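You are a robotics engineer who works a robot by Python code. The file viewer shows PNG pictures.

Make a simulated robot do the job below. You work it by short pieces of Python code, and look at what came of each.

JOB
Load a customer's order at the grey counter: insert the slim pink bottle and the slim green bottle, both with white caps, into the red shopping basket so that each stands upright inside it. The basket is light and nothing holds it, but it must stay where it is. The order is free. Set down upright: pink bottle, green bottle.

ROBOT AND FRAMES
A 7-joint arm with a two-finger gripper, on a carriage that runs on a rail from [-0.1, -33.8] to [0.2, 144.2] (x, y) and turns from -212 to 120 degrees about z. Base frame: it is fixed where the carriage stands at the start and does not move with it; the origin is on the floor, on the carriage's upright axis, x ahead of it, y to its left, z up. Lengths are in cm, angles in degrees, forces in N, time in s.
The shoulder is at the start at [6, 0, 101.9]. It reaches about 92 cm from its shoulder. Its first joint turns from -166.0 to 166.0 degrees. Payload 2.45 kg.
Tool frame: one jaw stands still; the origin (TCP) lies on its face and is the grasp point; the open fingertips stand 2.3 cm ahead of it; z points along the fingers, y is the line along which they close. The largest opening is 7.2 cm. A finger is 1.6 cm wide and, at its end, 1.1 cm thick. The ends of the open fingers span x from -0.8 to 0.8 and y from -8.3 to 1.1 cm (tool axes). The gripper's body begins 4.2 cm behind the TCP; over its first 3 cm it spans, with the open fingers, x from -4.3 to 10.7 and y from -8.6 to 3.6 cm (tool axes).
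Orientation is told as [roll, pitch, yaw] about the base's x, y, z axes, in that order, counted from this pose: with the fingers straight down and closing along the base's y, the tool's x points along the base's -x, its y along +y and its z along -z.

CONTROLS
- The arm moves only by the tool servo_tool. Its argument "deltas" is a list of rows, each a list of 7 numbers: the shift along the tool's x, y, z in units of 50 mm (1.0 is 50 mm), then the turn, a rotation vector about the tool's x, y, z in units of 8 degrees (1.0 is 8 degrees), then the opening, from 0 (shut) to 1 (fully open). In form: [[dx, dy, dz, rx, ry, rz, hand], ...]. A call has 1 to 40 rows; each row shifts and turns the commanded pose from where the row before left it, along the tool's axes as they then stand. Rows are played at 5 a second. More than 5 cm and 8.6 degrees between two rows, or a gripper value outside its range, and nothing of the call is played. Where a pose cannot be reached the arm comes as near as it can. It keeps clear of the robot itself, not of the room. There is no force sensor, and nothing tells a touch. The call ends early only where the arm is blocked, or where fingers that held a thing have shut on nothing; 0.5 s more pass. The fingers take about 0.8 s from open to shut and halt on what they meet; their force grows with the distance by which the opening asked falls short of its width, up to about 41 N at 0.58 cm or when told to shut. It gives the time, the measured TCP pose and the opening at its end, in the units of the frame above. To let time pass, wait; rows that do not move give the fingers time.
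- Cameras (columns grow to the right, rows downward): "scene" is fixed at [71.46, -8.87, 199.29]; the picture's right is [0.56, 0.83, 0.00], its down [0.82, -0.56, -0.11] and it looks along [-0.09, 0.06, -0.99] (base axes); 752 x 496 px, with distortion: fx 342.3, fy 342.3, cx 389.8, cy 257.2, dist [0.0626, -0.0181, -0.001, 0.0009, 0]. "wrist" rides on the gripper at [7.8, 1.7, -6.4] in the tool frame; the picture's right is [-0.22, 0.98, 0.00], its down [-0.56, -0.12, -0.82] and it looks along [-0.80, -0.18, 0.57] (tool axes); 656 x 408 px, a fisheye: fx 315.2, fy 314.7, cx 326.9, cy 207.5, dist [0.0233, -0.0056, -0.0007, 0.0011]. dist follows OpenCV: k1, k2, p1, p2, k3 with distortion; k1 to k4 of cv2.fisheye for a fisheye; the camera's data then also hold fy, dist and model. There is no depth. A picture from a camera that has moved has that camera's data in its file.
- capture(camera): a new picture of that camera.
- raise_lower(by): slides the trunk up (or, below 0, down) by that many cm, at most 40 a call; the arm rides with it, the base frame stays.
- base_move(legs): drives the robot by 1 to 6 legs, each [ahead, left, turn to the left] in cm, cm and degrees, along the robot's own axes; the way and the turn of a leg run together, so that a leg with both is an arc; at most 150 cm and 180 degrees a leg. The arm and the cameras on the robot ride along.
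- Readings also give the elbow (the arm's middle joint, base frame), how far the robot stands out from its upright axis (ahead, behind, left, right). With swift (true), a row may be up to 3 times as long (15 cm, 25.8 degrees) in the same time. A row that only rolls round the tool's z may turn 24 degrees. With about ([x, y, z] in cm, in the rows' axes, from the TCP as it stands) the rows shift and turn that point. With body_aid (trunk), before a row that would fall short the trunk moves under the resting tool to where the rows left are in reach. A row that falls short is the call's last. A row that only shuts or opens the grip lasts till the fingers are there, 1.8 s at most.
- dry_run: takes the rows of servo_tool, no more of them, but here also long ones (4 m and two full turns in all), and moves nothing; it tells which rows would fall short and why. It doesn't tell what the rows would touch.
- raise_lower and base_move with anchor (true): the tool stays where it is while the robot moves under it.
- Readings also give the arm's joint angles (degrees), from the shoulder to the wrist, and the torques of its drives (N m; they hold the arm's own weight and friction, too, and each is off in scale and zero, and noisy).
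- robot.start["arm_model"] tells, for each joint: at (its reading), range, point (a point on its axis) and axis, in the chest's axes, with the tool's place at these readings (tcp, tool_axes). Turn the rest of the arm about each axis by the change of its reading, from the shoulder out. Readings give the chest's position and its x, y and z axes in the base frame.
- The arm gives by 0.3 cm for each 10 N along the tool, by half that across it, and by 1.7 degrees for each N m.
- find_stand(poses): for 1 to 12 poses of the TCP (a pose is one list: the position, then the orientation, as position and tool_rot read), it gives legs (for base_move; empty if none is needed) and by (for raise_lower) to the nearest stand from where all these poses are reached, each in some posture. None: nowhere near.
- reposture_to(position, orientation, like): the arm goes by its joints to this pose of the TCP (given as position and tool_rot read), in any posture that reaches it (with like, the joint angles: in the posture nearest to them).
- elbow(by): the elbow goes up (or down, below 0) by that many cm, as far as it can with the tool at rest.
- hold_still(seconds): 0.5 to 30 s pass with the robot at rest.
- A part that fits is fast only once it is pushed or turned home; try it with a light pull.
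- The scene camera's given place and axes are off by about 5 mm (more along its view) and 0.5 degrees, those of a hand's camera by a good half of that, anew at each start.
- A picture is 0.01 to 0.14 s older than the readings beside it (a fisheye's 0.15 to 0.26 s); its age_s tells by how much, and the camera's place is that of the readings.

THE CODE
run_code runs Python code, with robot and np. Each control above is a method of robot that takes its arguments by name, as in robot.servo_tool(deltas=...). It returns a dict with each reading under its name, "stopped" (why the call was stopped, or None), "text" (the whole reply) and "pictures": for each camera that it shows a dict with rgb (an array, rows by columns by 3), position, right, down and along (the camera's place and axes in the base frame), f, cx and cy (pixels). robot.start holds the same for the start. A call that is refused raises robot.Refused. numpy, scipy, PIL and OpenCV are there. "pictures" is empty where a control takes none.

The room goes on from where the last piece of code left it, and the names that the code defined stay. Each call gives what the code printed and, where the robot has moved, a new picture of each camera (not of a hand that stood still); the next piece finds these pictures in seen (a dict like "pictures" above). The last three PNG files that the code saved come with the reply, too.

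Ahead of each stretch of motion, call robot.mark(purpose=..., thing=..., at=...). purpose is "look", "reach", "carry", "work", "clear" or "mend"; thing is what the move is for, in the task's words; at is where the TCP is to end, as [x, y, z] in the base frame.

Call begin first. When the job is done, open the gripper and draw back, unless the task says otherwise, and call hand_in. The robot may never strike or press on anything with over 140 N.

Request:
begin()

```text
The code runs in /workdir/runs/start0.
time: 0.0
position: [40.57, -19.31, 120.67]
tool_rot: [-0.1, -0.1, -0.1]
width: 7.2
joint angles: [-7.2, 5.8, -39.8, 97.8, -23.9, 92.9, -61.0]
joint torques: [-0.04, -9.61, -0.67, -7.97, -0.19, 0.0, -0.12]
elbow: [13.26, -1.24, 141.79]
trunk travel left (down, up): [-50.2, 8.8]
robot x, y, heading: [-0.42, 0.26, -0.1]
stands out: [46.9, 22.8, 165.2, 54.9]
chest position: [0.0, 0.01, 101.78]
chest axes: [[1.0, 0.0, 0.0], [0.0, 1.0, 0.0], [0.0, 0.0, 1.0]]
at 0 s; pictures: scene, wrist
```

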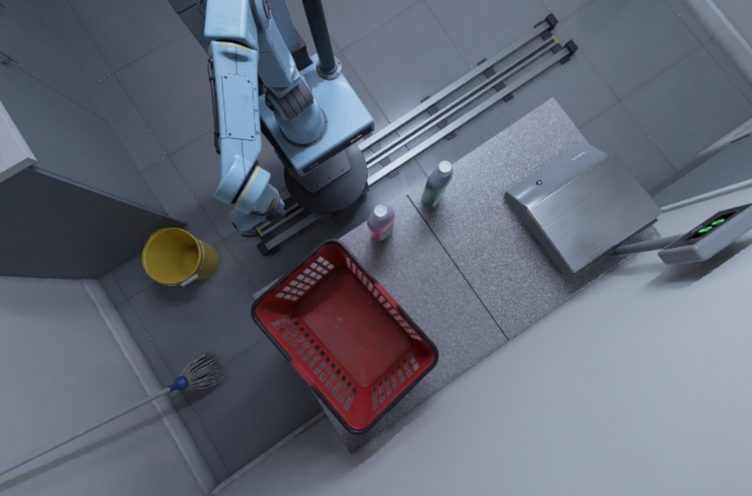

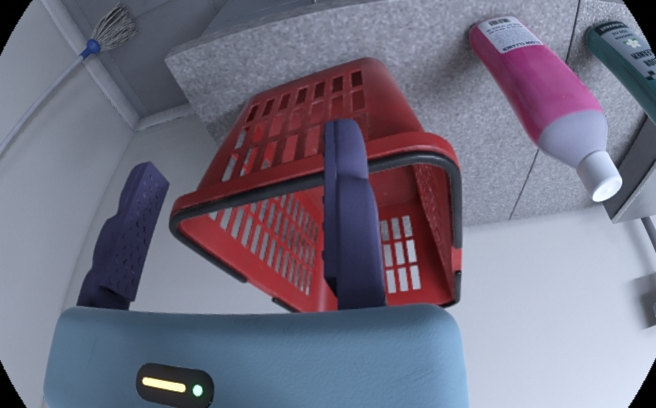

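```python
import cv2, json
from PIL import Image
s=robot.start
for k,v in s.items():
    if k=='pictures':
        for c,p in v.items():
            print(c,{kk:(vv if kk!='rgb' else vv.shape) for kk,vv in p.items()})
    else: print(k,v)
P0=s['pictures']
im=Image.fromarray(P0['scene']['rgb'])
im.crop((230,130,530,470)).resize((1200,1360),Image.LANCZOS).save('a.png')
Image.fromarray(P0['wrist']['rgb']).resize((1640,1020),Image.LANCZOS).save('b.png')
```

```text
stopped None
text time: 0.0
position: [40.57, -19.31, 120.67]
tool_rot: [-0.1, -0.1, -0.1]
width: 7.2
joint angles: [-7.2, 5.8, -39.8, 97.8, -23.9, 92.9, -61.0]
joint torques: [-0.04, -9.61, -0.67, -7.97, -0.19, 0.0, -0.12]
elbow: [13.26, -1.24, 141.79]
trunk travel left (down, up): [-50.2, 8.8]
robot x, y, heading: [-0.42, 0.26, -0.1]
stands out: [46.9, 22.8, 165.2, 54.9]
chest position: [0.0, 0.01, 101.78]
chest axes: [[1.0, 0.0, 0.0], [0.0, 1.0, 0.0], [0.0, 0.0, 1.0]]
time 0.0
position [40.57, -19.31, 120.67]
tool_rot [-0.1, -0.1, -0.1]
width 7.2
joint angles [-7.2, 5.8, -39.8, 97.8, -23.9, 92.9, -61.0]
joint torques [-0.04, -9.61, -0.67, -7.97, -0.19, 0.0, -0.12]
elbow [13.26, -1.24, 141.79]
trunk travel left (down, up) [-50.2, 8.8]
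robot x, y, heading [-0.42, 0.26, -0.1]
stands out [46.9, 22.8, 165.2, 54.9]
chest position [0.0, 0.01, 101.78]
chest axes [[1.0, 0.0, 0.0], [0.0, 1.0, 0.0], [0.0, 0.0, 1.0]]
scene {'position': array([ 71.46,  -8.87, 199.29]), 'right': array([0.5633, 0.8263, 0.    ]), 'down': array([ 0.8216, -0.5601, -0.1065]), 'along': array([-0.088 ,  0.06  , -0.9943]), 'f': 342.3, 'cx': 389.8, 'cy': 257.2, 'fy': 342.3, 'dist': array([ 0.0626, -0.0181, -0.001 ,  0.0009,  0.    ]), 'model': 'radial', 'age_s': 0.117, 'rgb': (496, 752, 3)}
wrist {'position': array([ 32.73, -17.43, 127.13]), 'right': array([ 2.180e-01,  9.759e-01, -6.000e-04]), 'down': array([ 0.5601, -0.1247,  0.819 ]), 'along': array([ 0.7992, -0.1788, -0.5739]), 'f': 315.2, 'cx': 326.9, 'cy': 207.5, 'fy': 314.7, 'dist': array([ 0.0233, -0.0056, -0.0007,  0.0011]), 'model': 'fisheye', 'age_s': 0.185, 'rgb': (408, 656, 3)}
arm_model {'at': [-7.22, 5.81, -39.8, 97.8, -23.94, 92.87, -60.99], 'range': [[-164.0, 164.0], [-84.0, 118.0], [-147.0, 147.0], [2.0, 147.0], [-164.0, 164.0], [-164.0, 164.0], [-172.0, 172.0]], 'point': [[6.0, 0.0, -16.84], [6.0, 0.0, 0.0], [7.22, 0.16, 12.11], [13.29, -1.55, 40.08], [22.58, -7.33, 41.62], [40.6, -19.14, 36.94], [40.6, -19.15, 29.94]], 'axis': [[0.0, 0.0, -1.0], [-0.1256, 0.9921, 0.0], [0.1005, 0.0127, 0.9949], [0.5353, 0.8422, -0.0648], [0.8173, -0.5358, -0.212], [0.7575, 0.4198, -0.5], [0.0004, -0.0004, -1.0]], 'slides': [False, False, False, False, False, False, False], 'tcp': [40.6, -19.15, 18.78], 'tool_axes': [[-1.0, 0.0, -0.0004], [0.0, 1.0, -0.0004], [0.0004, -0.0004, -1.0]]}
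at 0 s; pictures: a.png, b.png
```

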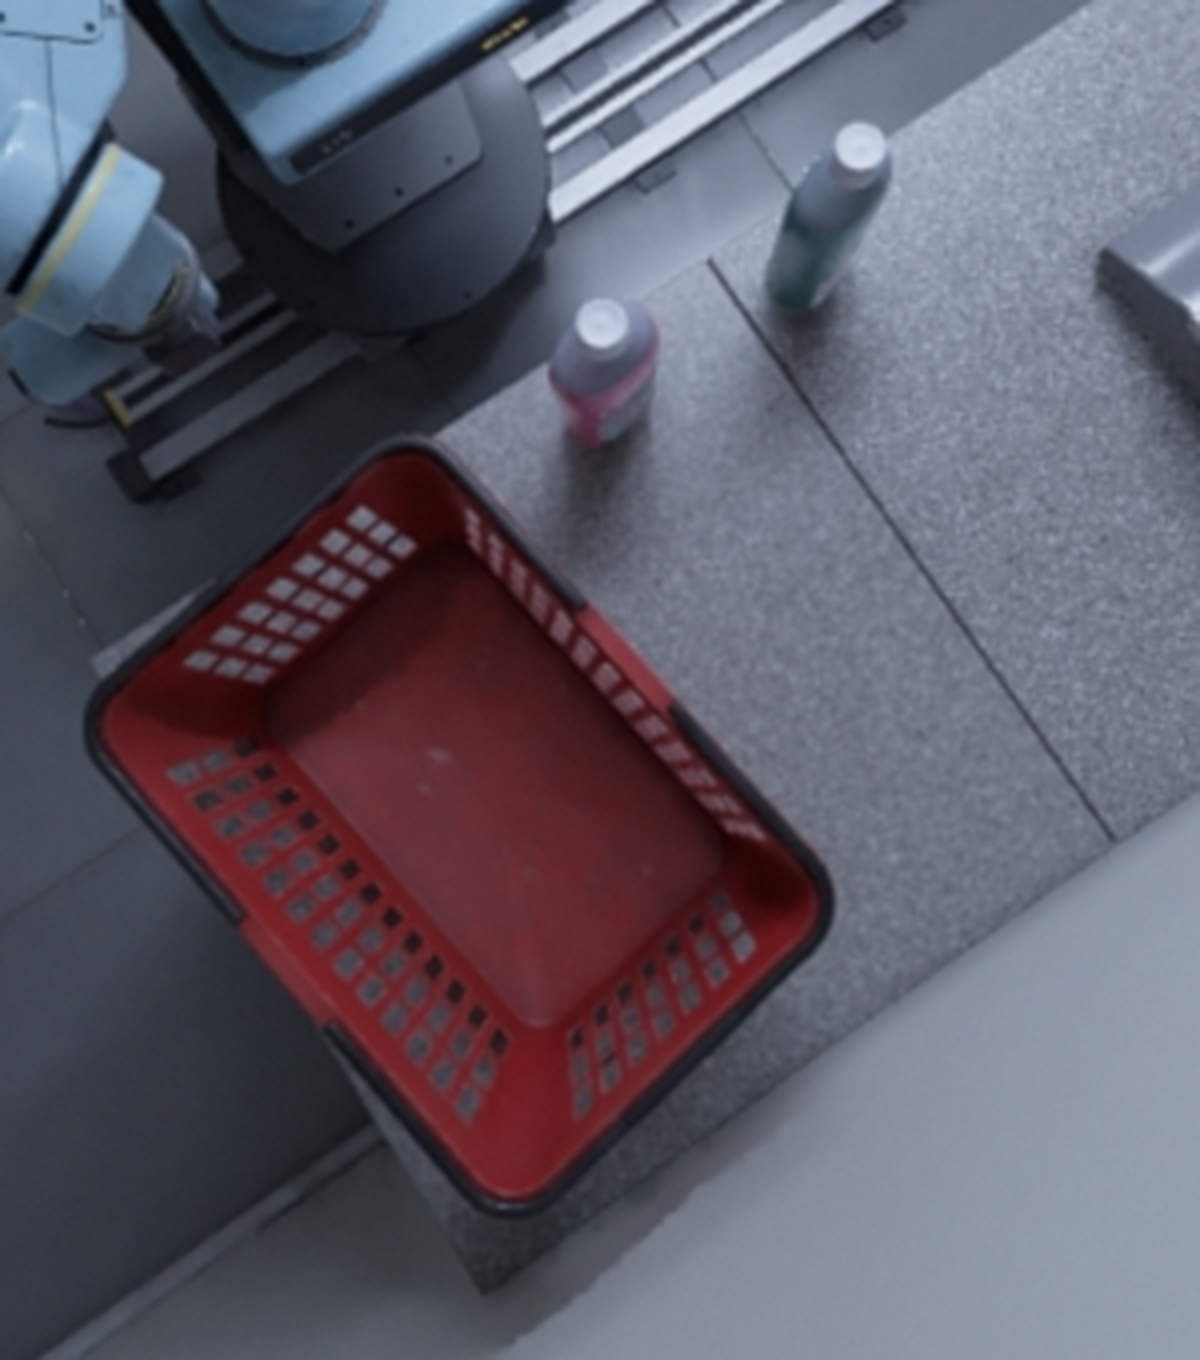

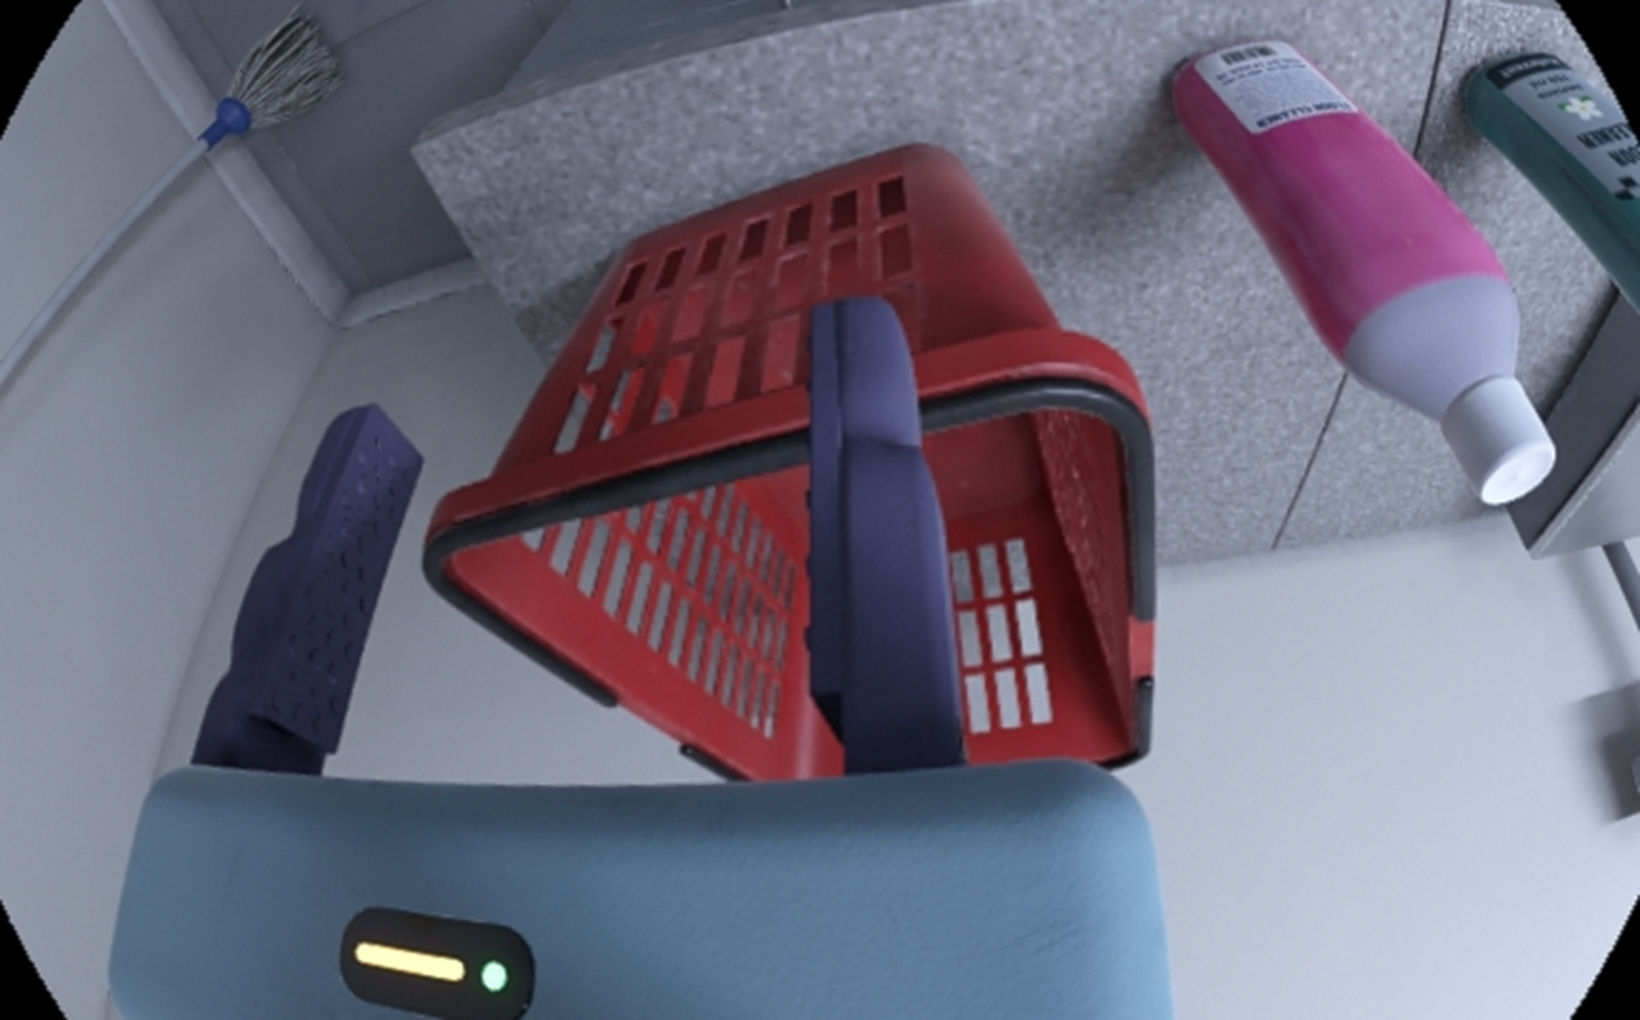

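```python
from scipy.spatial.transform import Rotation as Rot
def K(p): return np.array([[p['f'],0,p['cx']],[0,p.get('fy',p['f']),p['cy']],[0,0,1.]])
def Rc(p): return np.array([p['right'],p['down'],p['along']]).T
def ray(p,uv):
    a=np.array([[uv]],float)
    if p['model']=='fisheye': n=cv2.fisheye.undistortPoints(a,K(p),np.array(p['dist'],float))[0,0]
    else: n=cv2.undistortPoints(a,K(p),np.array(p['dist'],float))[0,0]
    d=Rc(p)@np.array([n[0],n[1],1.]); return np.array(p['position'],float), d/np.linalg.norm(d)
def proj(p,X):
    X=np.atleast_2d(np.array(X,float)); c=(X-p['position'])@Rc(p)
    if p['model']=='fisheye': u,_=cv2.fisheye.projectPoints(c[None],np.zeros(3),np.zeros(3),K(p),np.array(p['dist'],float))
    else: u,_=cv2.projectPoints(c,np.zeros(3),np.zeros(3),K(p),np.array(p['dist'],float))
    return u.reshape(-1,2)
def tri(*rs):
    A=np.zeros((3,3));b=np.zeros(3)
    for o,d in rs:
        M=np.eye(3)-np.outer(d,d);A+=M;b+=M@o
    X=np.linalg.solve(A,b)
    return X,[round(float(np.linalg.norm(np.cross(X-o,d))),2) for o,d in rs]
def atz(r,z):
    o,d=r; return o+d*(z-o[2])/d[2]
S0,W0=P0['scene'],P0['wrist']
sc=lambda X,Y:(230+(X+.5)/4-.5,130+(Y+.5)/4-.5)
wc=lambda X,Y:((X+.5)/2.5-.5,(Y+.5)/2.5-.5)
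np.set_printoptions(precision=2,suppress=True)
for n,a,b in [('pinkcap',(601,322),(1518,472)),('corner',(92,660),(413,150)),('seam back',(1115,838),(1275,548)),('handle end L near',(583,607),(1143,620)),('handle end L far',(673,708),(1145,680)),('handle R near',(240,918),(612,703)),('handle R far',(330,1027),(686,748))]:
    print(n,*tri(ray(S0,sc(*a)),ray(W0,wc(*b))))
def crop(p,box,s,name,marks=None):
    im=Image.fromarray(p['rgb']).crop(box).resize(((box[2]-box[0])*s,(box[3]-box[1])*s),Image.BICUBIC)
    a=np.array(im)
    if marks is not None:
        for u,v in marks:
            cv2.circle(a,(int(round((u-box[0]+.5)*s-.5)),int(round((v-box[1]+.5)*s-.5))),2,(255,255,0),-1)
    Image.fromarray(a).save(name)
crop(S0,(355,150,465,250),10,'a.png')
crop(W0,(450,0,656,215),6,'b.png')
```

```text
pinkcap [ 52.39   1.28 114.79] [0.52, 0.52]
corner [ 46.65 -45.52  86.47] [0.28, 0.28]
seam back [104.14  15.03  87.15] [0.81, 0.81]
handle end L near [ 66.63  -9.75 111.  ] [0.4, 0.4]
handle end L far [ 75.18  -8.47 110.72] [0.53, 0.53]
handle R near [ 70.79 -38.35 110.87] [0.28, 0.28]
handle R far [ 79.47 -37.2  110.74] [0.36, 0.36]
at 0 s; pictures: a.png, b.png
```

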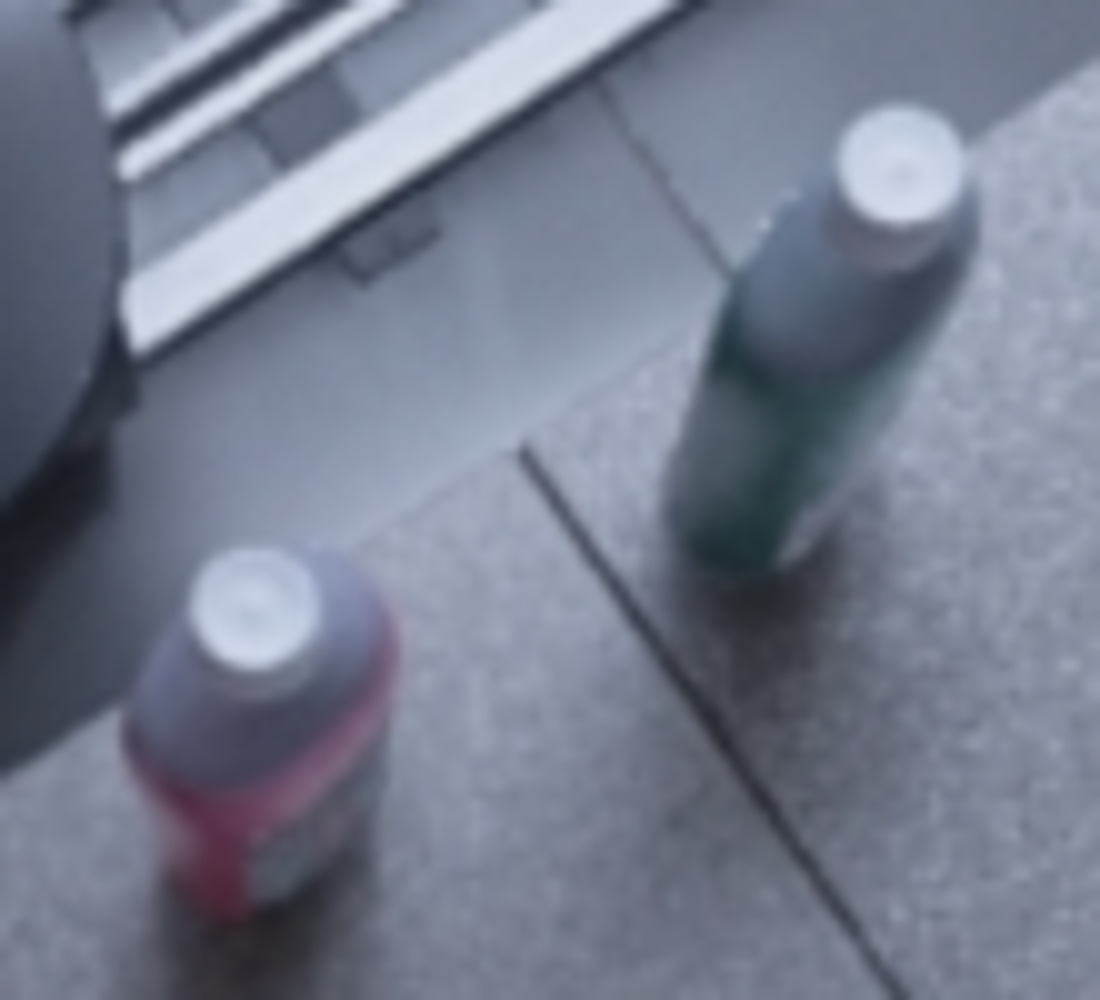

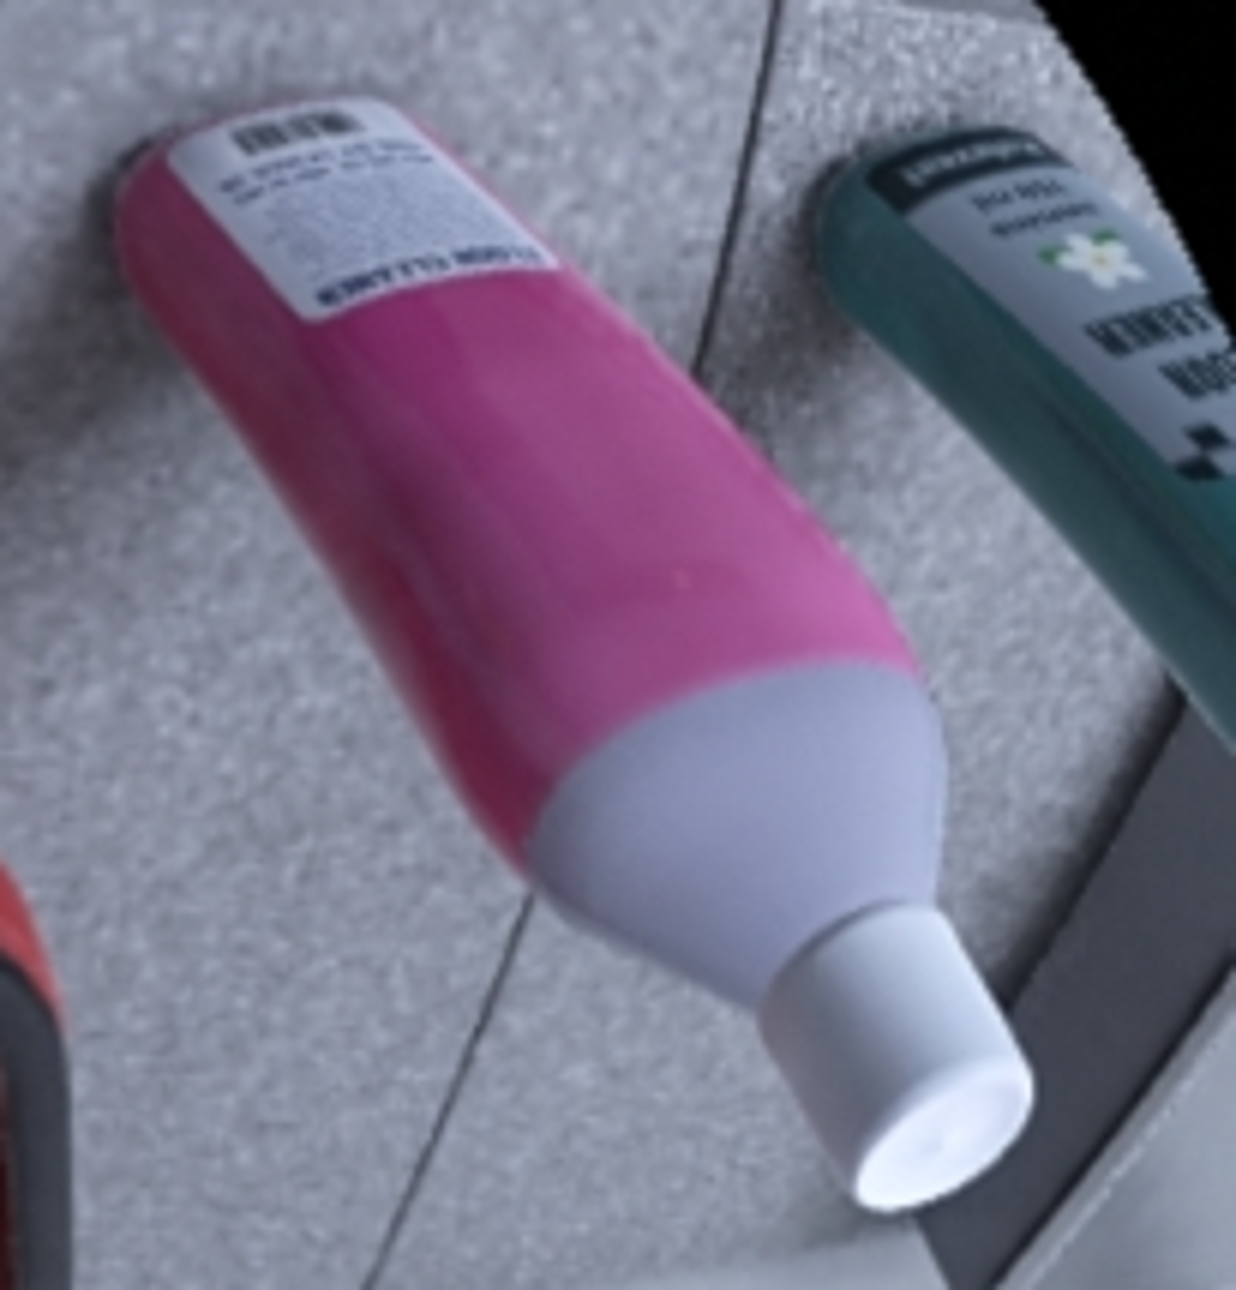

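```python
zc=86.8
print('floor',[atz(ray(S0,sc(*a)),zc+.5) for a in [(255,715),(455,535),(735,858),(535,1040)]])
print('rim',[atz(ray(S0,sc(*a)),110.8) for a in [(65,715),(412,412),(855,905),(510,1240)]])
s2=lambda X,Y:(355+(X+.5)/10-.5,150+(Y+.5)/10-.5)
w2=lambda X,Y:(450+(X+.5)/6-.5,(Y+.5)/6-.5)
print('pink',*tri(ray(S0,s2(254,608)),ray(W0,w2(943,1135))))
print('seam front',atz(ray(S0,s2(522,447)),zc), atz(ray(W0,w2(778,2)),zc))
for z in (112,113,114,115,116): print('green',atz(ray(S0,s2(900,165)),z), np.linalg.norm(atz(ray(S0,s2(838,160)),z)-atz(ray(S0,s2(963,170)),z)))
print('pink dia',np.linalg.norm(atz(ray(S0,s2(190,608)),114.8)-atz(ray(S0,s2(319,608)),114.8)))
print('green base S',[atz(ray(S0,s2(*a)),zc+.5) for a in [(668,520),(690,565),(735,582),(790,565),(840,515)]])
print('green base W',[atz(ray(W0,w2(*a)),zc+.5) for a in [(815,230),(840,175),(900,140),(980,125),(1040,135)]])
print('pink base S',[atz(ray(S0,s2(*a)),zc+.5) for a in [(170,870),(225,920),(300,895),(370,820)]])
print('pink base W',[atz(ray(W0,w2(*a)),zc+.5) for a in [(115,210),(150,155),(240,112),(340,95),(400,108)]])
for pose in ([52.4,3,113,0,0,0],[52.4,3,141,0,0,0],[52,21,141,0,0,0],[62,-20,140,0,0,0],[66,-20,140,0,0,0],[75,-21,125,0,0,0],[75,-21,113,0,0,0]):
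    r=robot.find_stand(poses=[pose]); print(pose,r['text'])
```

```text
floor [array([ 57.75, -37.14,  87.3 ]), array([ 54.65, -15.85,  87.3 ]), array([ 88.84, -11.62,  87.3 ]), array([ 91.38, -32.49,  87.3 ])]
rim [array([ 53.87, -41.02, 110.8 ]), array([ 49.87, -12.25, 110.8 ]), array([ 91.76,  -6.46, 110.8 ]), array([ 95.93, -35.17, 110.8 ])]
pink [ 52.44   1.28 114.79] [0.54, 0.54]
seam front [47.13 14.61 86.8 ] [46.78 15.86 86.8 ]
green [ 51.96  21.79 112.  ] 3.2756067274006586
green [ 52.19  21.44 113.  ] 3.23808116058429
green [ 52.41  21.09 114.  ] 3.2005555937679206
green [ 52.63  20.74 115.  ] 3.163030026951555
green [ 52.86  20.38 116.  ] 3.125504460135196
pink dia 3.245334102117624
green base S [array([52.04, 17.12, 87.3 ]), array([53.71, 16.85, 87.3 ]), array([55.03, 17.76, 87.3 ]), array([55.59, 19.6 , 87.3 ]), array([55.14, 21.94, 87.3 ])]
green base W [array([52.85, 18.28, 87.3 ]), array([51.19, 18.68, 87.3 ]), array([50.01, 20.5 , 87.3 ]), array([49.3 , 23.28, 87.3 ]), array([49.34, 25.69, 87.3 ])]
pink base S [array([52.46, -3.23, 87.3 ]), array([54.87, -2.66, 87.3 ]), array([55.58, -0.15, 87.3 ]), array([54.81,  3.18, 87.3 ])]
pink base W [array([52.41, -2.12, 87.3 ]), array([51.03, -1.31, 87.3 ]), array([50.01,  0.86, 87.3 ]), array([49.61,  3.38, 87.3 ]), array([49.94,  4.99, 87.3 ])]
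[52.4, 3, 113, 0, 0, 0] legs: []
by: 0.0
[52.4, 3, 141, 0, 0, 0] legs: None
by: None
[52, 21, 141, 0, 0, 0] legs: None
by: None
[62, -20, 140, 0, 0, 0] legs: None
by: None
[66, -20, 140, 0, 0, 0] legs: None
by: None
[75, -21, 125, 0, 0, 0] legs: None
by: None
[75, -21, 113, 0, 0, 0] legs: None
by: None
at 0 s; pictures: scene, wrist
```

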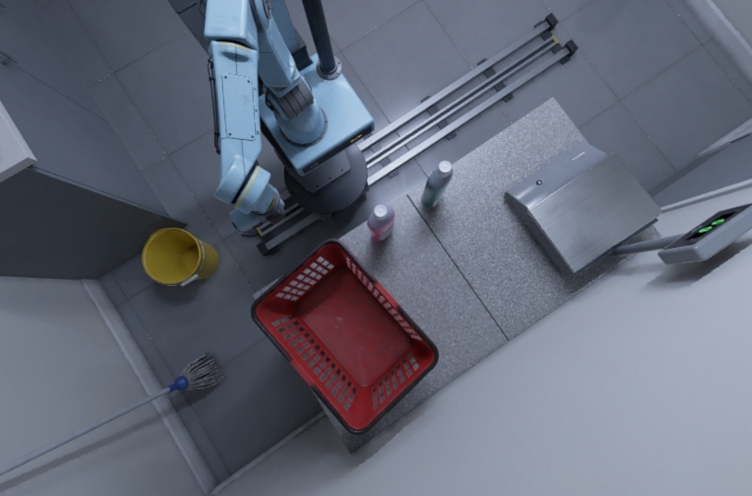

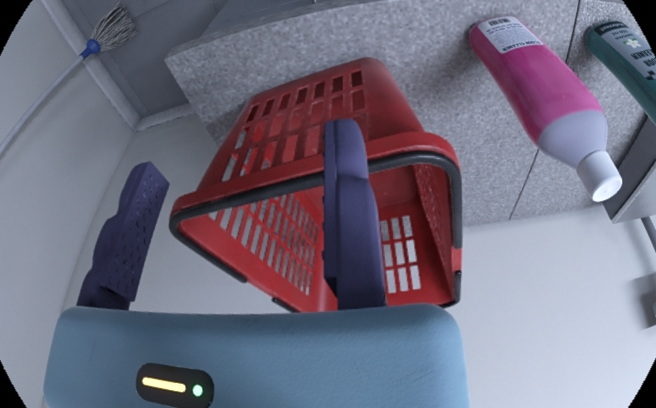

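```python
AM=s['arm_model']; q0=np.array(AM['at']); rng=np.array(AM['range'])
R0=np.diag([-1.,1,-1])
def fk(q,chest=(0,0,101.8)):
    R=np.eye(3);t=np.zeros(3);pts=[];axs=[]
    for i in range(7):
        a=np.array(AM['axis'][i]);a/=np.linalg.norm(a);p=np.array(AM['point'][i])
        pts.append(R@p+t+chest);axs.append(R@a)
        Ri=Rot.from_rotvec(a*np.radians(q[i]-q0[i])).as_matrix()
        t=R@(p-Ri@p)+t;R=R@Ri
    return R@np.array(AM['tcp'])+t+chest,R@np.array(AM['tool_axes']).T,np.array(pts),np.array(axs)
def ik(p,R,q,chest=(0,0,101.8)):
    q=np.array(q,float)
    for it in range(80):
        pp,RR,pts,axs=fk(q,chest)
        e=np.r_[p-pp,20*Rot.from_matrix(R@RR.T).as_rotvec()]
        if np.linalg.norm(e)<.01:break
        J=np.vstack([np.cross(axs,pp-pts).T,20*axs.T])
        dq=np.degrees(J.T@np.linalg.solve(J@J.T+1*np.eye(6),e))
        dq*=min(1,5/np.abs(dq).max())
        q=np.clip(q+dq,rng[:,0],rng[:,1])
    return q,np.linalg.norm(e)
def Rof(rpy): return Rot.from_euler('xyz',rpy,degrees=True).as_matrix()@R0
def rpy(R): return Rot.from_matrix(R@R0.T).as_euler('xyz',degrees=True)
def Rg(th,psi,roll=180):
    return Rot.from_euler('z',psi,degrees=True).as_matrix()@Rot.from_euler('y',-th,degrees=True).as_matrix()@R0@Rot.from_euler('z',roll,degrees=True).as_matrix()
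def rows_of(p,R,path):
    rows=[]
    for pp,RR,h in path:
        d=R.T@(pp-p)/5; w=np.degrees(Rot.from_matrix(R.T@RR).as_rotvec())/8
        rows.append([*map(float,d),*map(float,w),float(h)]);p,R=pp,RR
    return rows
def ease(n,a=.25):
    t=(np.arange(n)+.5)/n; v=np.minimum(1,np.minimum(t,1-t)/a); return np.cumsum(v)/v.sum()
p_now=np.array(s['position']);R_now=Rof(s['tool_rot'])
TH=48
for sg in (1,-1):
    pre=np.array([46,-1.5,120.])
    path=[(p_now+(pre-p_now)*u+np.array([-1,0,3])*np.sin(np.pi*u),Rg(TH*u,0,sg*180*u),1) for u in ease(28,.15)]
    q=q0
    print('roll',sg)
    for i,(p,R,h) in enumerate(path):
        q,e=ik(p,R,q)
        if i%4==3: print(i,q.round(),round(e,2),fk(q)[2][3])
    rows=rows_of(p_now,R_now,path)
    print(robot.dry_run(deltas=rows)['text'])
    for nm,p,psi,cz in [('grasp',(52,-.4,113.5),0,101.8),('lift',(52,-.4,141),0,110.3),('over',(68,-25,141),-15,110.3),('place',(75,-25,114),-10,110.3),('gr2',(52,19,113.5),15,110.3),('l2',(52,19,141),15,110.3),('o2',(63,-26,141),-10,110.3),('p2',(63,-26,114),-10,110.3)]:
        q,e=ik(np.array(p),Rg(TH,psi),q,(0,0,cz)); print(nm,q.round(),round(e,2),fk(q,(0,0,cz))[2][3])
```

```text
roll 1
3 [-10.   3. -40.  99. -22.  90. -43.] 0.0 [ 11.42  -1.56 142.18]
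7 [-13.  -3. -37. 103. -20.  81.  -3.] 0.0 [  7.57  -1.99 142.49]
11 [-13.  -7. -31. 107. -17.  71.  36.] 0.0 [  4.52  -2.35 142.47]
15 [-10. -10. -23. 112. -13.  59.  75.] 0.0 [  2.46  -2.16 142.36]
19 [ -5. -12. -14. 118.  -7.  44. 112.] 0.0 [  1.37  -1.4  142.28]
23 [  1. -12.  -4. 124.   0.  28. 148.] 0.0 [  1.26  -0.21 142.29]
27 [  5. -12.   1. 127.   4.  20. 164.] 0.0 [  1.55   0.46 142.32]
every row is in reach
grasp [  4.   1.   3. 127.   5.   5. 172.] 0.01 [ 10.45  -0.09 142.32]
lift [  5.  -6.   4.  99. -10.  45. 166.] 0.0 [  5.94   0.24 151.07]
over [ 19.  27.  -8.  54.  -2.  60. 150.] 0.0 [ 26.57  -7.84 144.61]
place [ 26.  42.   6.  77.  16.  18. 145.] 0.0 [ 33.08 -12.5  138.09]
gr2 [-16.  14.  11. 128.  51. -16. 144.] 0.01 [ 18.79   4.38 148.76]
l2 [-24.   0.   1.  92. 164. -48.  29.] 6.69 [  9.53   1.69 150.88]
o2 [ 65.  31.  67.  66. 164. -61.  21.] 0.01 [ 18.72 -18.46 144.35]
p2 [ 55.  33.  38. 102. 133.  -7.  28.] 0.0 [ 22.04 -18.76 142.75]
roll -1
3 [ -8.   3. -38.  99. -23.  90. -72.] 0.0 [ 11.38  -1.62 142.18]
7 [-11.  -3. -35. 103. -20.  81. -93.] 0.0 [  7.61  -1.91 142.49]
11 [ -15.   -8.  -33.  107.  -18.   71. -113.] 0.0 [  4.46  -2.56 142.46]
15 [ -21.  -11.  -32.  112.  -17.   59. -132.] 0.0 [  2.17  -3.64 142.22]
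19 [ -28.  -14.  -31.  118.  -18.   45. -148.] 0.0 [  1.02  -4.87 141.97]
23 [ -33.  -15.  -31.  124.  -24.   29. -161.] 0.0 [  1.14  -5.42 141.91]
27 [ -33.  -14.  -29.  127.  -30.   22. -164.] 0.0 [  1.59  -5.   142.02]
every row is in reach
grasp [   4.    1.    4.  127.   -3.    5. -172.] 2.84 [ 10.45  -0.07 142.32]
lift [ -39.   -7.  -35.   99.  -22.   46. -172.] 4.35 [  6.01  -2.82 150.97]
over [  39.   29.   29.   55.  -30.   60. -172.] 8.4 [ 24.83 -12.62 144.18]
place [  39.   45.   31.   77.  -39.   20. -172.] 0.01 [ 31.21 -18.01 136.8 ]
gr2 [ -50.   15.  -29.  128.    5.  -11. -169.] 0.01 [ 16.47   9.53 148.53]
l2 [ -83.    0.  -58.   93.  -24.   47. -172.] 1.54 [  9.47   1.68 150.88]
o2 [  33.   20.    7.   66.   -1.   56. -172.] 15.85 [ 21.03  -9.16 147.07]
p2 [  52.   32.   34.  102.  -32.    5. -172.] 0.01 [ 22.41 -17.85 143.07]
at 0 s; pictures: scene, wrist
```

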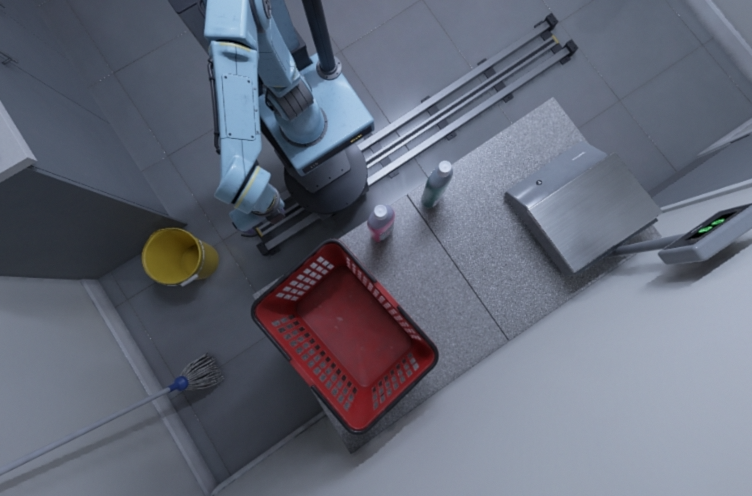

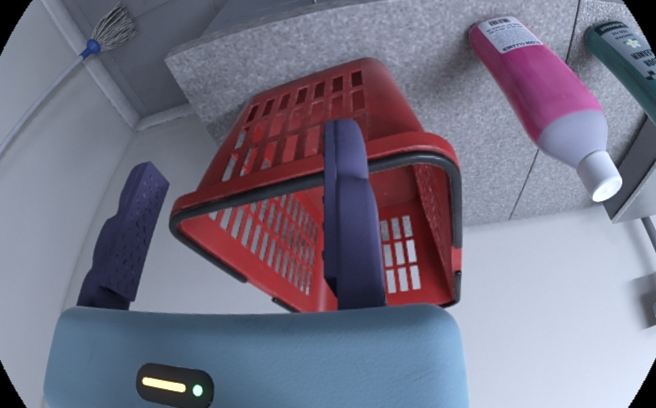

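```python
def sim(TH,ps1,pp1,ps2,pp2,up,verbose=False):
    c0=101.8;c1=c0+up
    W=[(40.6,-19.3,120.6,0,0,0,c0),(46,-4,121,TH,ps1,180,c0),(52.4,0,113.5,TH,ps1,180,c0),(52.4,0,113.5+up,TH,ps1,180,c1),(52.4,0,141,TH,(ps1+pp1)/2,180,c1),(61,-23,141,TH,pp1,180,c1),(73,-25,124,TH,pp1,180,c1),(74,-25,114,TH,pp1,180,c1),(67,-26,122,TH,pp1,180,c1),
       (47,15,121,TH,ps2,180,c1),(53,19.5,113.5,TH,ps2,180,c1),(53,12,130,TH,ps2-8,180,c1),(54,0,141,TH,(ps2+pp2)/2,180,c1),(61,-23,141,TH,pp2,180,c1),(63,-26,114,TH,pp2,180,c1)]
    W=np.array(W,float);q=q0;Q=[];E=[]
    for a,b in zip(W[:-1],W[1:]):
        for u in np.linspace(0,1,13)[1:]:
            w=a+(b-a)*u
            q,e=ik(w[:3],Rg(*w[3:6]),q,(0,0,w[6]));Q.append(q);E.append(e)
        if verbose: print(b[:3],q.round(),round(e,2))
    Q=np.array(Q)
    return dict(err=round(max(E),2),q4min=Q[:,3].min().round(),q6min=Q[:,5].min().round(),q7max=Q[:,6].max().round(),q5=(Q[:,4].min().round(),Q[:,4].max().round()),trav=np.abs(np.diff(Q,axis=0)).sum().round())
for TH in (35,42,48):
  for a in [(30,10,45,12),(35,5,55,10),(20,0,40,0)]:
    for up in (0,8):
        print(TH,a,up,{k:(float(v) if np.isscalar(v) else tuple(map(float,v))) for k,v in sim(TH,*a,up).items()})
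```

```text
35 (30, 10, 45, 12) 0 {'err': 70.9, 'q4min': 2.0, 'q6min': 44.0, 'q7max': 126.0, 'q5': (-161.0, 30.0), 'trav': 2250.0}
35 (30, 10, 45, 12) 8 {'err': 0.01, 'q4min': 52.0, 'q6min': 27.0, 'q7max': 130.0, 'q5': (-22.0, 45.0), 'trav': 1510.0}
35 (35, 5, 55, 10) 0 {'err': 65.79, 'q4min': 2.0, 'q6min': 49.0, 'q7max': 128.0, 'q5': (-164.0, 31.0), 'trav': 2120.0}
35 (35, 5, 55, 10) 8 {'err': 0.01, 'q4min': 53.0, 'q6min': 36.0, 'q7max': 130.0, 'q5': (-22.0, 44.0), 'trav': 1409.0}
35 (20, 0, 40, 0) 0 {'err': 64.19, 'q4min': 2.0, 'q6min': 36.0, 'q7max': 141.0, 'q5': (-164.0, 25.0), 'trav': 2233.0}
35 (20, 0, 40, 0) 8 {'err': 0.01, 'q4min': 55.0, 'q6min': 22.0, 'q7max': 146.0, 'q5': (-22.0, 40.0), 'trav': 1497.0}
42 (30, 10, 45, 12) 0 {'err': 0.01, 'q4min': 28.0, 'q6min': 32.0, 'q7max': 128.0, 'q5': (-21.0, 45.0), 'trav': 1672.0}
42 (30, 10, 45, 12) 8 {'err': 0.01, 'q4min': 59.0, 'q6min': 24.0, 'q7max': 130.0, 'q5': (-21.0, 70.0), 'trav': 1571.0}
42 (35, 5, 55, 10) 0 {'err': 0.01, 'q4min': 30.0, 'q6min': 42.0, 'q7max': 128.0, 'q5': (-21.0, 45.0), 'trav': 1554.0}
42 (35, 5, 55, 10) 8 {'err': 0.01, 'q4min': 61.0, 'q6min': 34.0, 'q7max': 130.0, 'q5': (-21.0, 62.0), 'trav': 1449.0}
42 (20, 0, 40, 0) 0 {'err': 0.01, 'q4min': 37.0, 'q6min': 27.0, 'q7max': 144.0, 'q5': (-21.0, 43.0), 'trav': 1635.0}
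42 (20, 0, 40, 0) 8 {'err': 0.01, 'q4min': 63.0, 'q6min': 15.0, 'q7max': 148.0, 'q5': (-21.0, 70.0), 'trav': 1640.0}
48 (30, 10, 45, 12) 0 {'err': 0.01, 'q4min': 41.0, 'q6min': 29.0, 'q7max': 129.0, 'q5': (-21.0, 60.0), 'trav': 1658.0}
48 (30, 10, 45, 12) 8 {'err': 0.01, 'q4min': 65.0, 'q6min': 26.0, 'q7max': 128.0, 'q5': (-21.0, 91.0), 'trav': 1617.0}
48 (35, 5, 55, 10) 0 {'err': 0.01, 'q4min': 43.0, 'q6min': 40.0, 'q7max': 129.0, 'q5': (-21.0, 57.0), 'trav': 1531.0}
48 (35, 5, 55, 10) 8 {'err': 0.01, 'q4min': 67.0, 'q6min': 36.0, 'q7max': 129.0, 'q5': (-21.0, 77.0), 'trav': 1488.0}
48 (20, 0, 40, 0) 0 {'err': 0.01, 'q4min': 48.0, 'q6min': 22.0, 'q7max': 147.0, 'q5': (-21.0, 63.0), 'trav': 1703.0}
48 (20, 0, 40, 0) 8 {'err': 0.01, 'q4min': 69.0, 'q6min': 18.0, 'q7max': 149.0, 'q5': (-21.0, 103.0), 'trav': 1791.0}
at 0 s; pictures: none, as the robot has not moved
```

```python
TH=48
def slerp(Ra,Rb,u): return Ra@Rot.from_rotvec(Rot.from_matrix(Ra.T@Rb).as_rotvec()*u).as_matrix()
cmd=dict(p=p_now.copy(),R=R_now.copy())
def play(path,check=True):
    rows=rows_of(cmd['p'],cmd['R'],path)
    if check:
        t=robot.dry_run(deltas=rows)['text']
        if 'every row is in reach' not in t: print('DRY',t); return None
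    r=robot.servo_tool(deltas=rows)
    cmd['p'],cmd['R']=path[-1][0].copy(),path[-1][1].copy()
    print(r['text']);print('stopped',r['stopped'],'| aim',cmd['p'],rpy(cmd['R']))
    return r
capP=np.array([52.4,1.6,113.2]); RP=Rg(TH,35)
pre=capP-8.5*RP[:,2]+3.2*RP[:,1]
path=[(p_now+(pre-p_now)*u,slerp(R_now,RP,u),1) for u in ease(23,.2)]
print(pre,np.abs(np.linalg.norm(np.array(rows_of(p_now,R_now,path))[:,3:6],axis=1)).max()*8)
robot.mark(purpose='reach',thing='pink bottle',at=pre.tolist())
r=play(path)
```

```text
[ 49.06  -4.64 118.89] 8.03227018580692
time: 4.9
position: [48.96, -4.48, 119.0]
tool_rot: [-0.2, 48.1, -144.6]
width: 7.2
joint angles: [-26.5, -0.2, -47.5, 117.4, 41.9, 55.6, 74.5]
joint torques: [0.01, -7.6, -0.39, -7.67, 0.8, 0.56, -0.02]
elbow: [9.47, -1.29, 142.55]
joints allow a turn about the tool's z of: [90.0, -240.0]
trunk travel left (down, up): [-50.2, 8.8]
robot x, y, heading: [-0.42, 0.26, -0.1]
stands out: [52.2, 22.8, 165.2, 54.9]
chest position: [0.01, 0.01, 101.78]
chest axes: [[1.0, 0.0, -0.0001], [0.0, 1.0, 0.0], [0.0001, 0.0, 1.0]]
stopped None | aim [ 49.06  -4.64 118.89] [   0.   48. -145.]
at 5 s; pictures: scene, wrist
```

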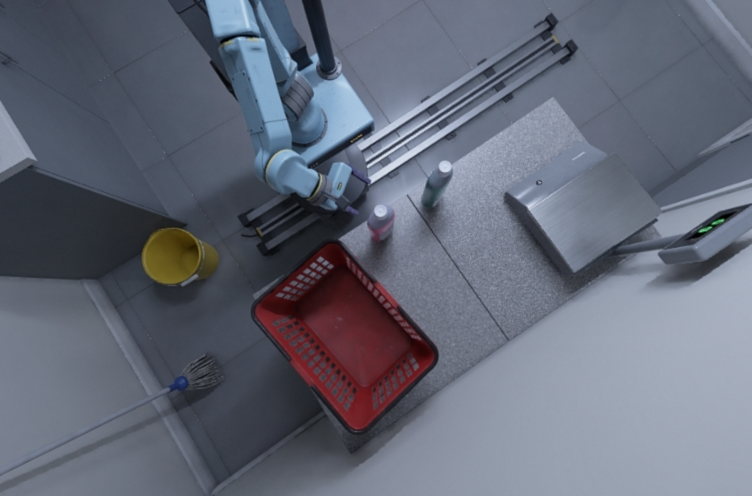

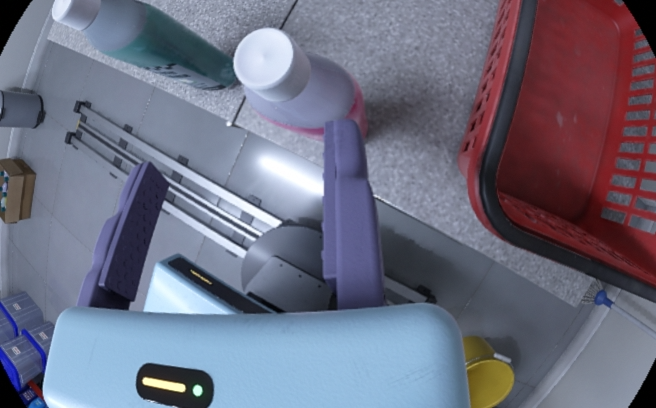

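```python
W1=seen['wrist'];S1=seen['scene']
print({k:v for k,v in W1.items() if k!='rgb'})
crop(W1,(210,10,380,150),7,'a.png')
crop(W1,(35,0,250,140),6,'b.png')
Image.fromarray(W1['rgb']).resize((1640,1020),Image.LANCZOS).save('c.png')
```

```text
{'position': array([ 50.35,  -5.72, 129.05]), 'right': array([ 0.45, -0.88, -0.16]), 'down': array([-0.88, -0.47,  0.13]), 'along': array([-0.19,  0.08, -0.98]), 'f': 315.2, 'cx': 326.9, 'cy': 207.5, 'fy': 314.7, 'dist': array([ 0.02, -0.01, -0.  ,  0.  ]), 'model': 'fisheye', 'age_s': 0.161}
at 5 s; pictures: a.png, b.png, c.png
```

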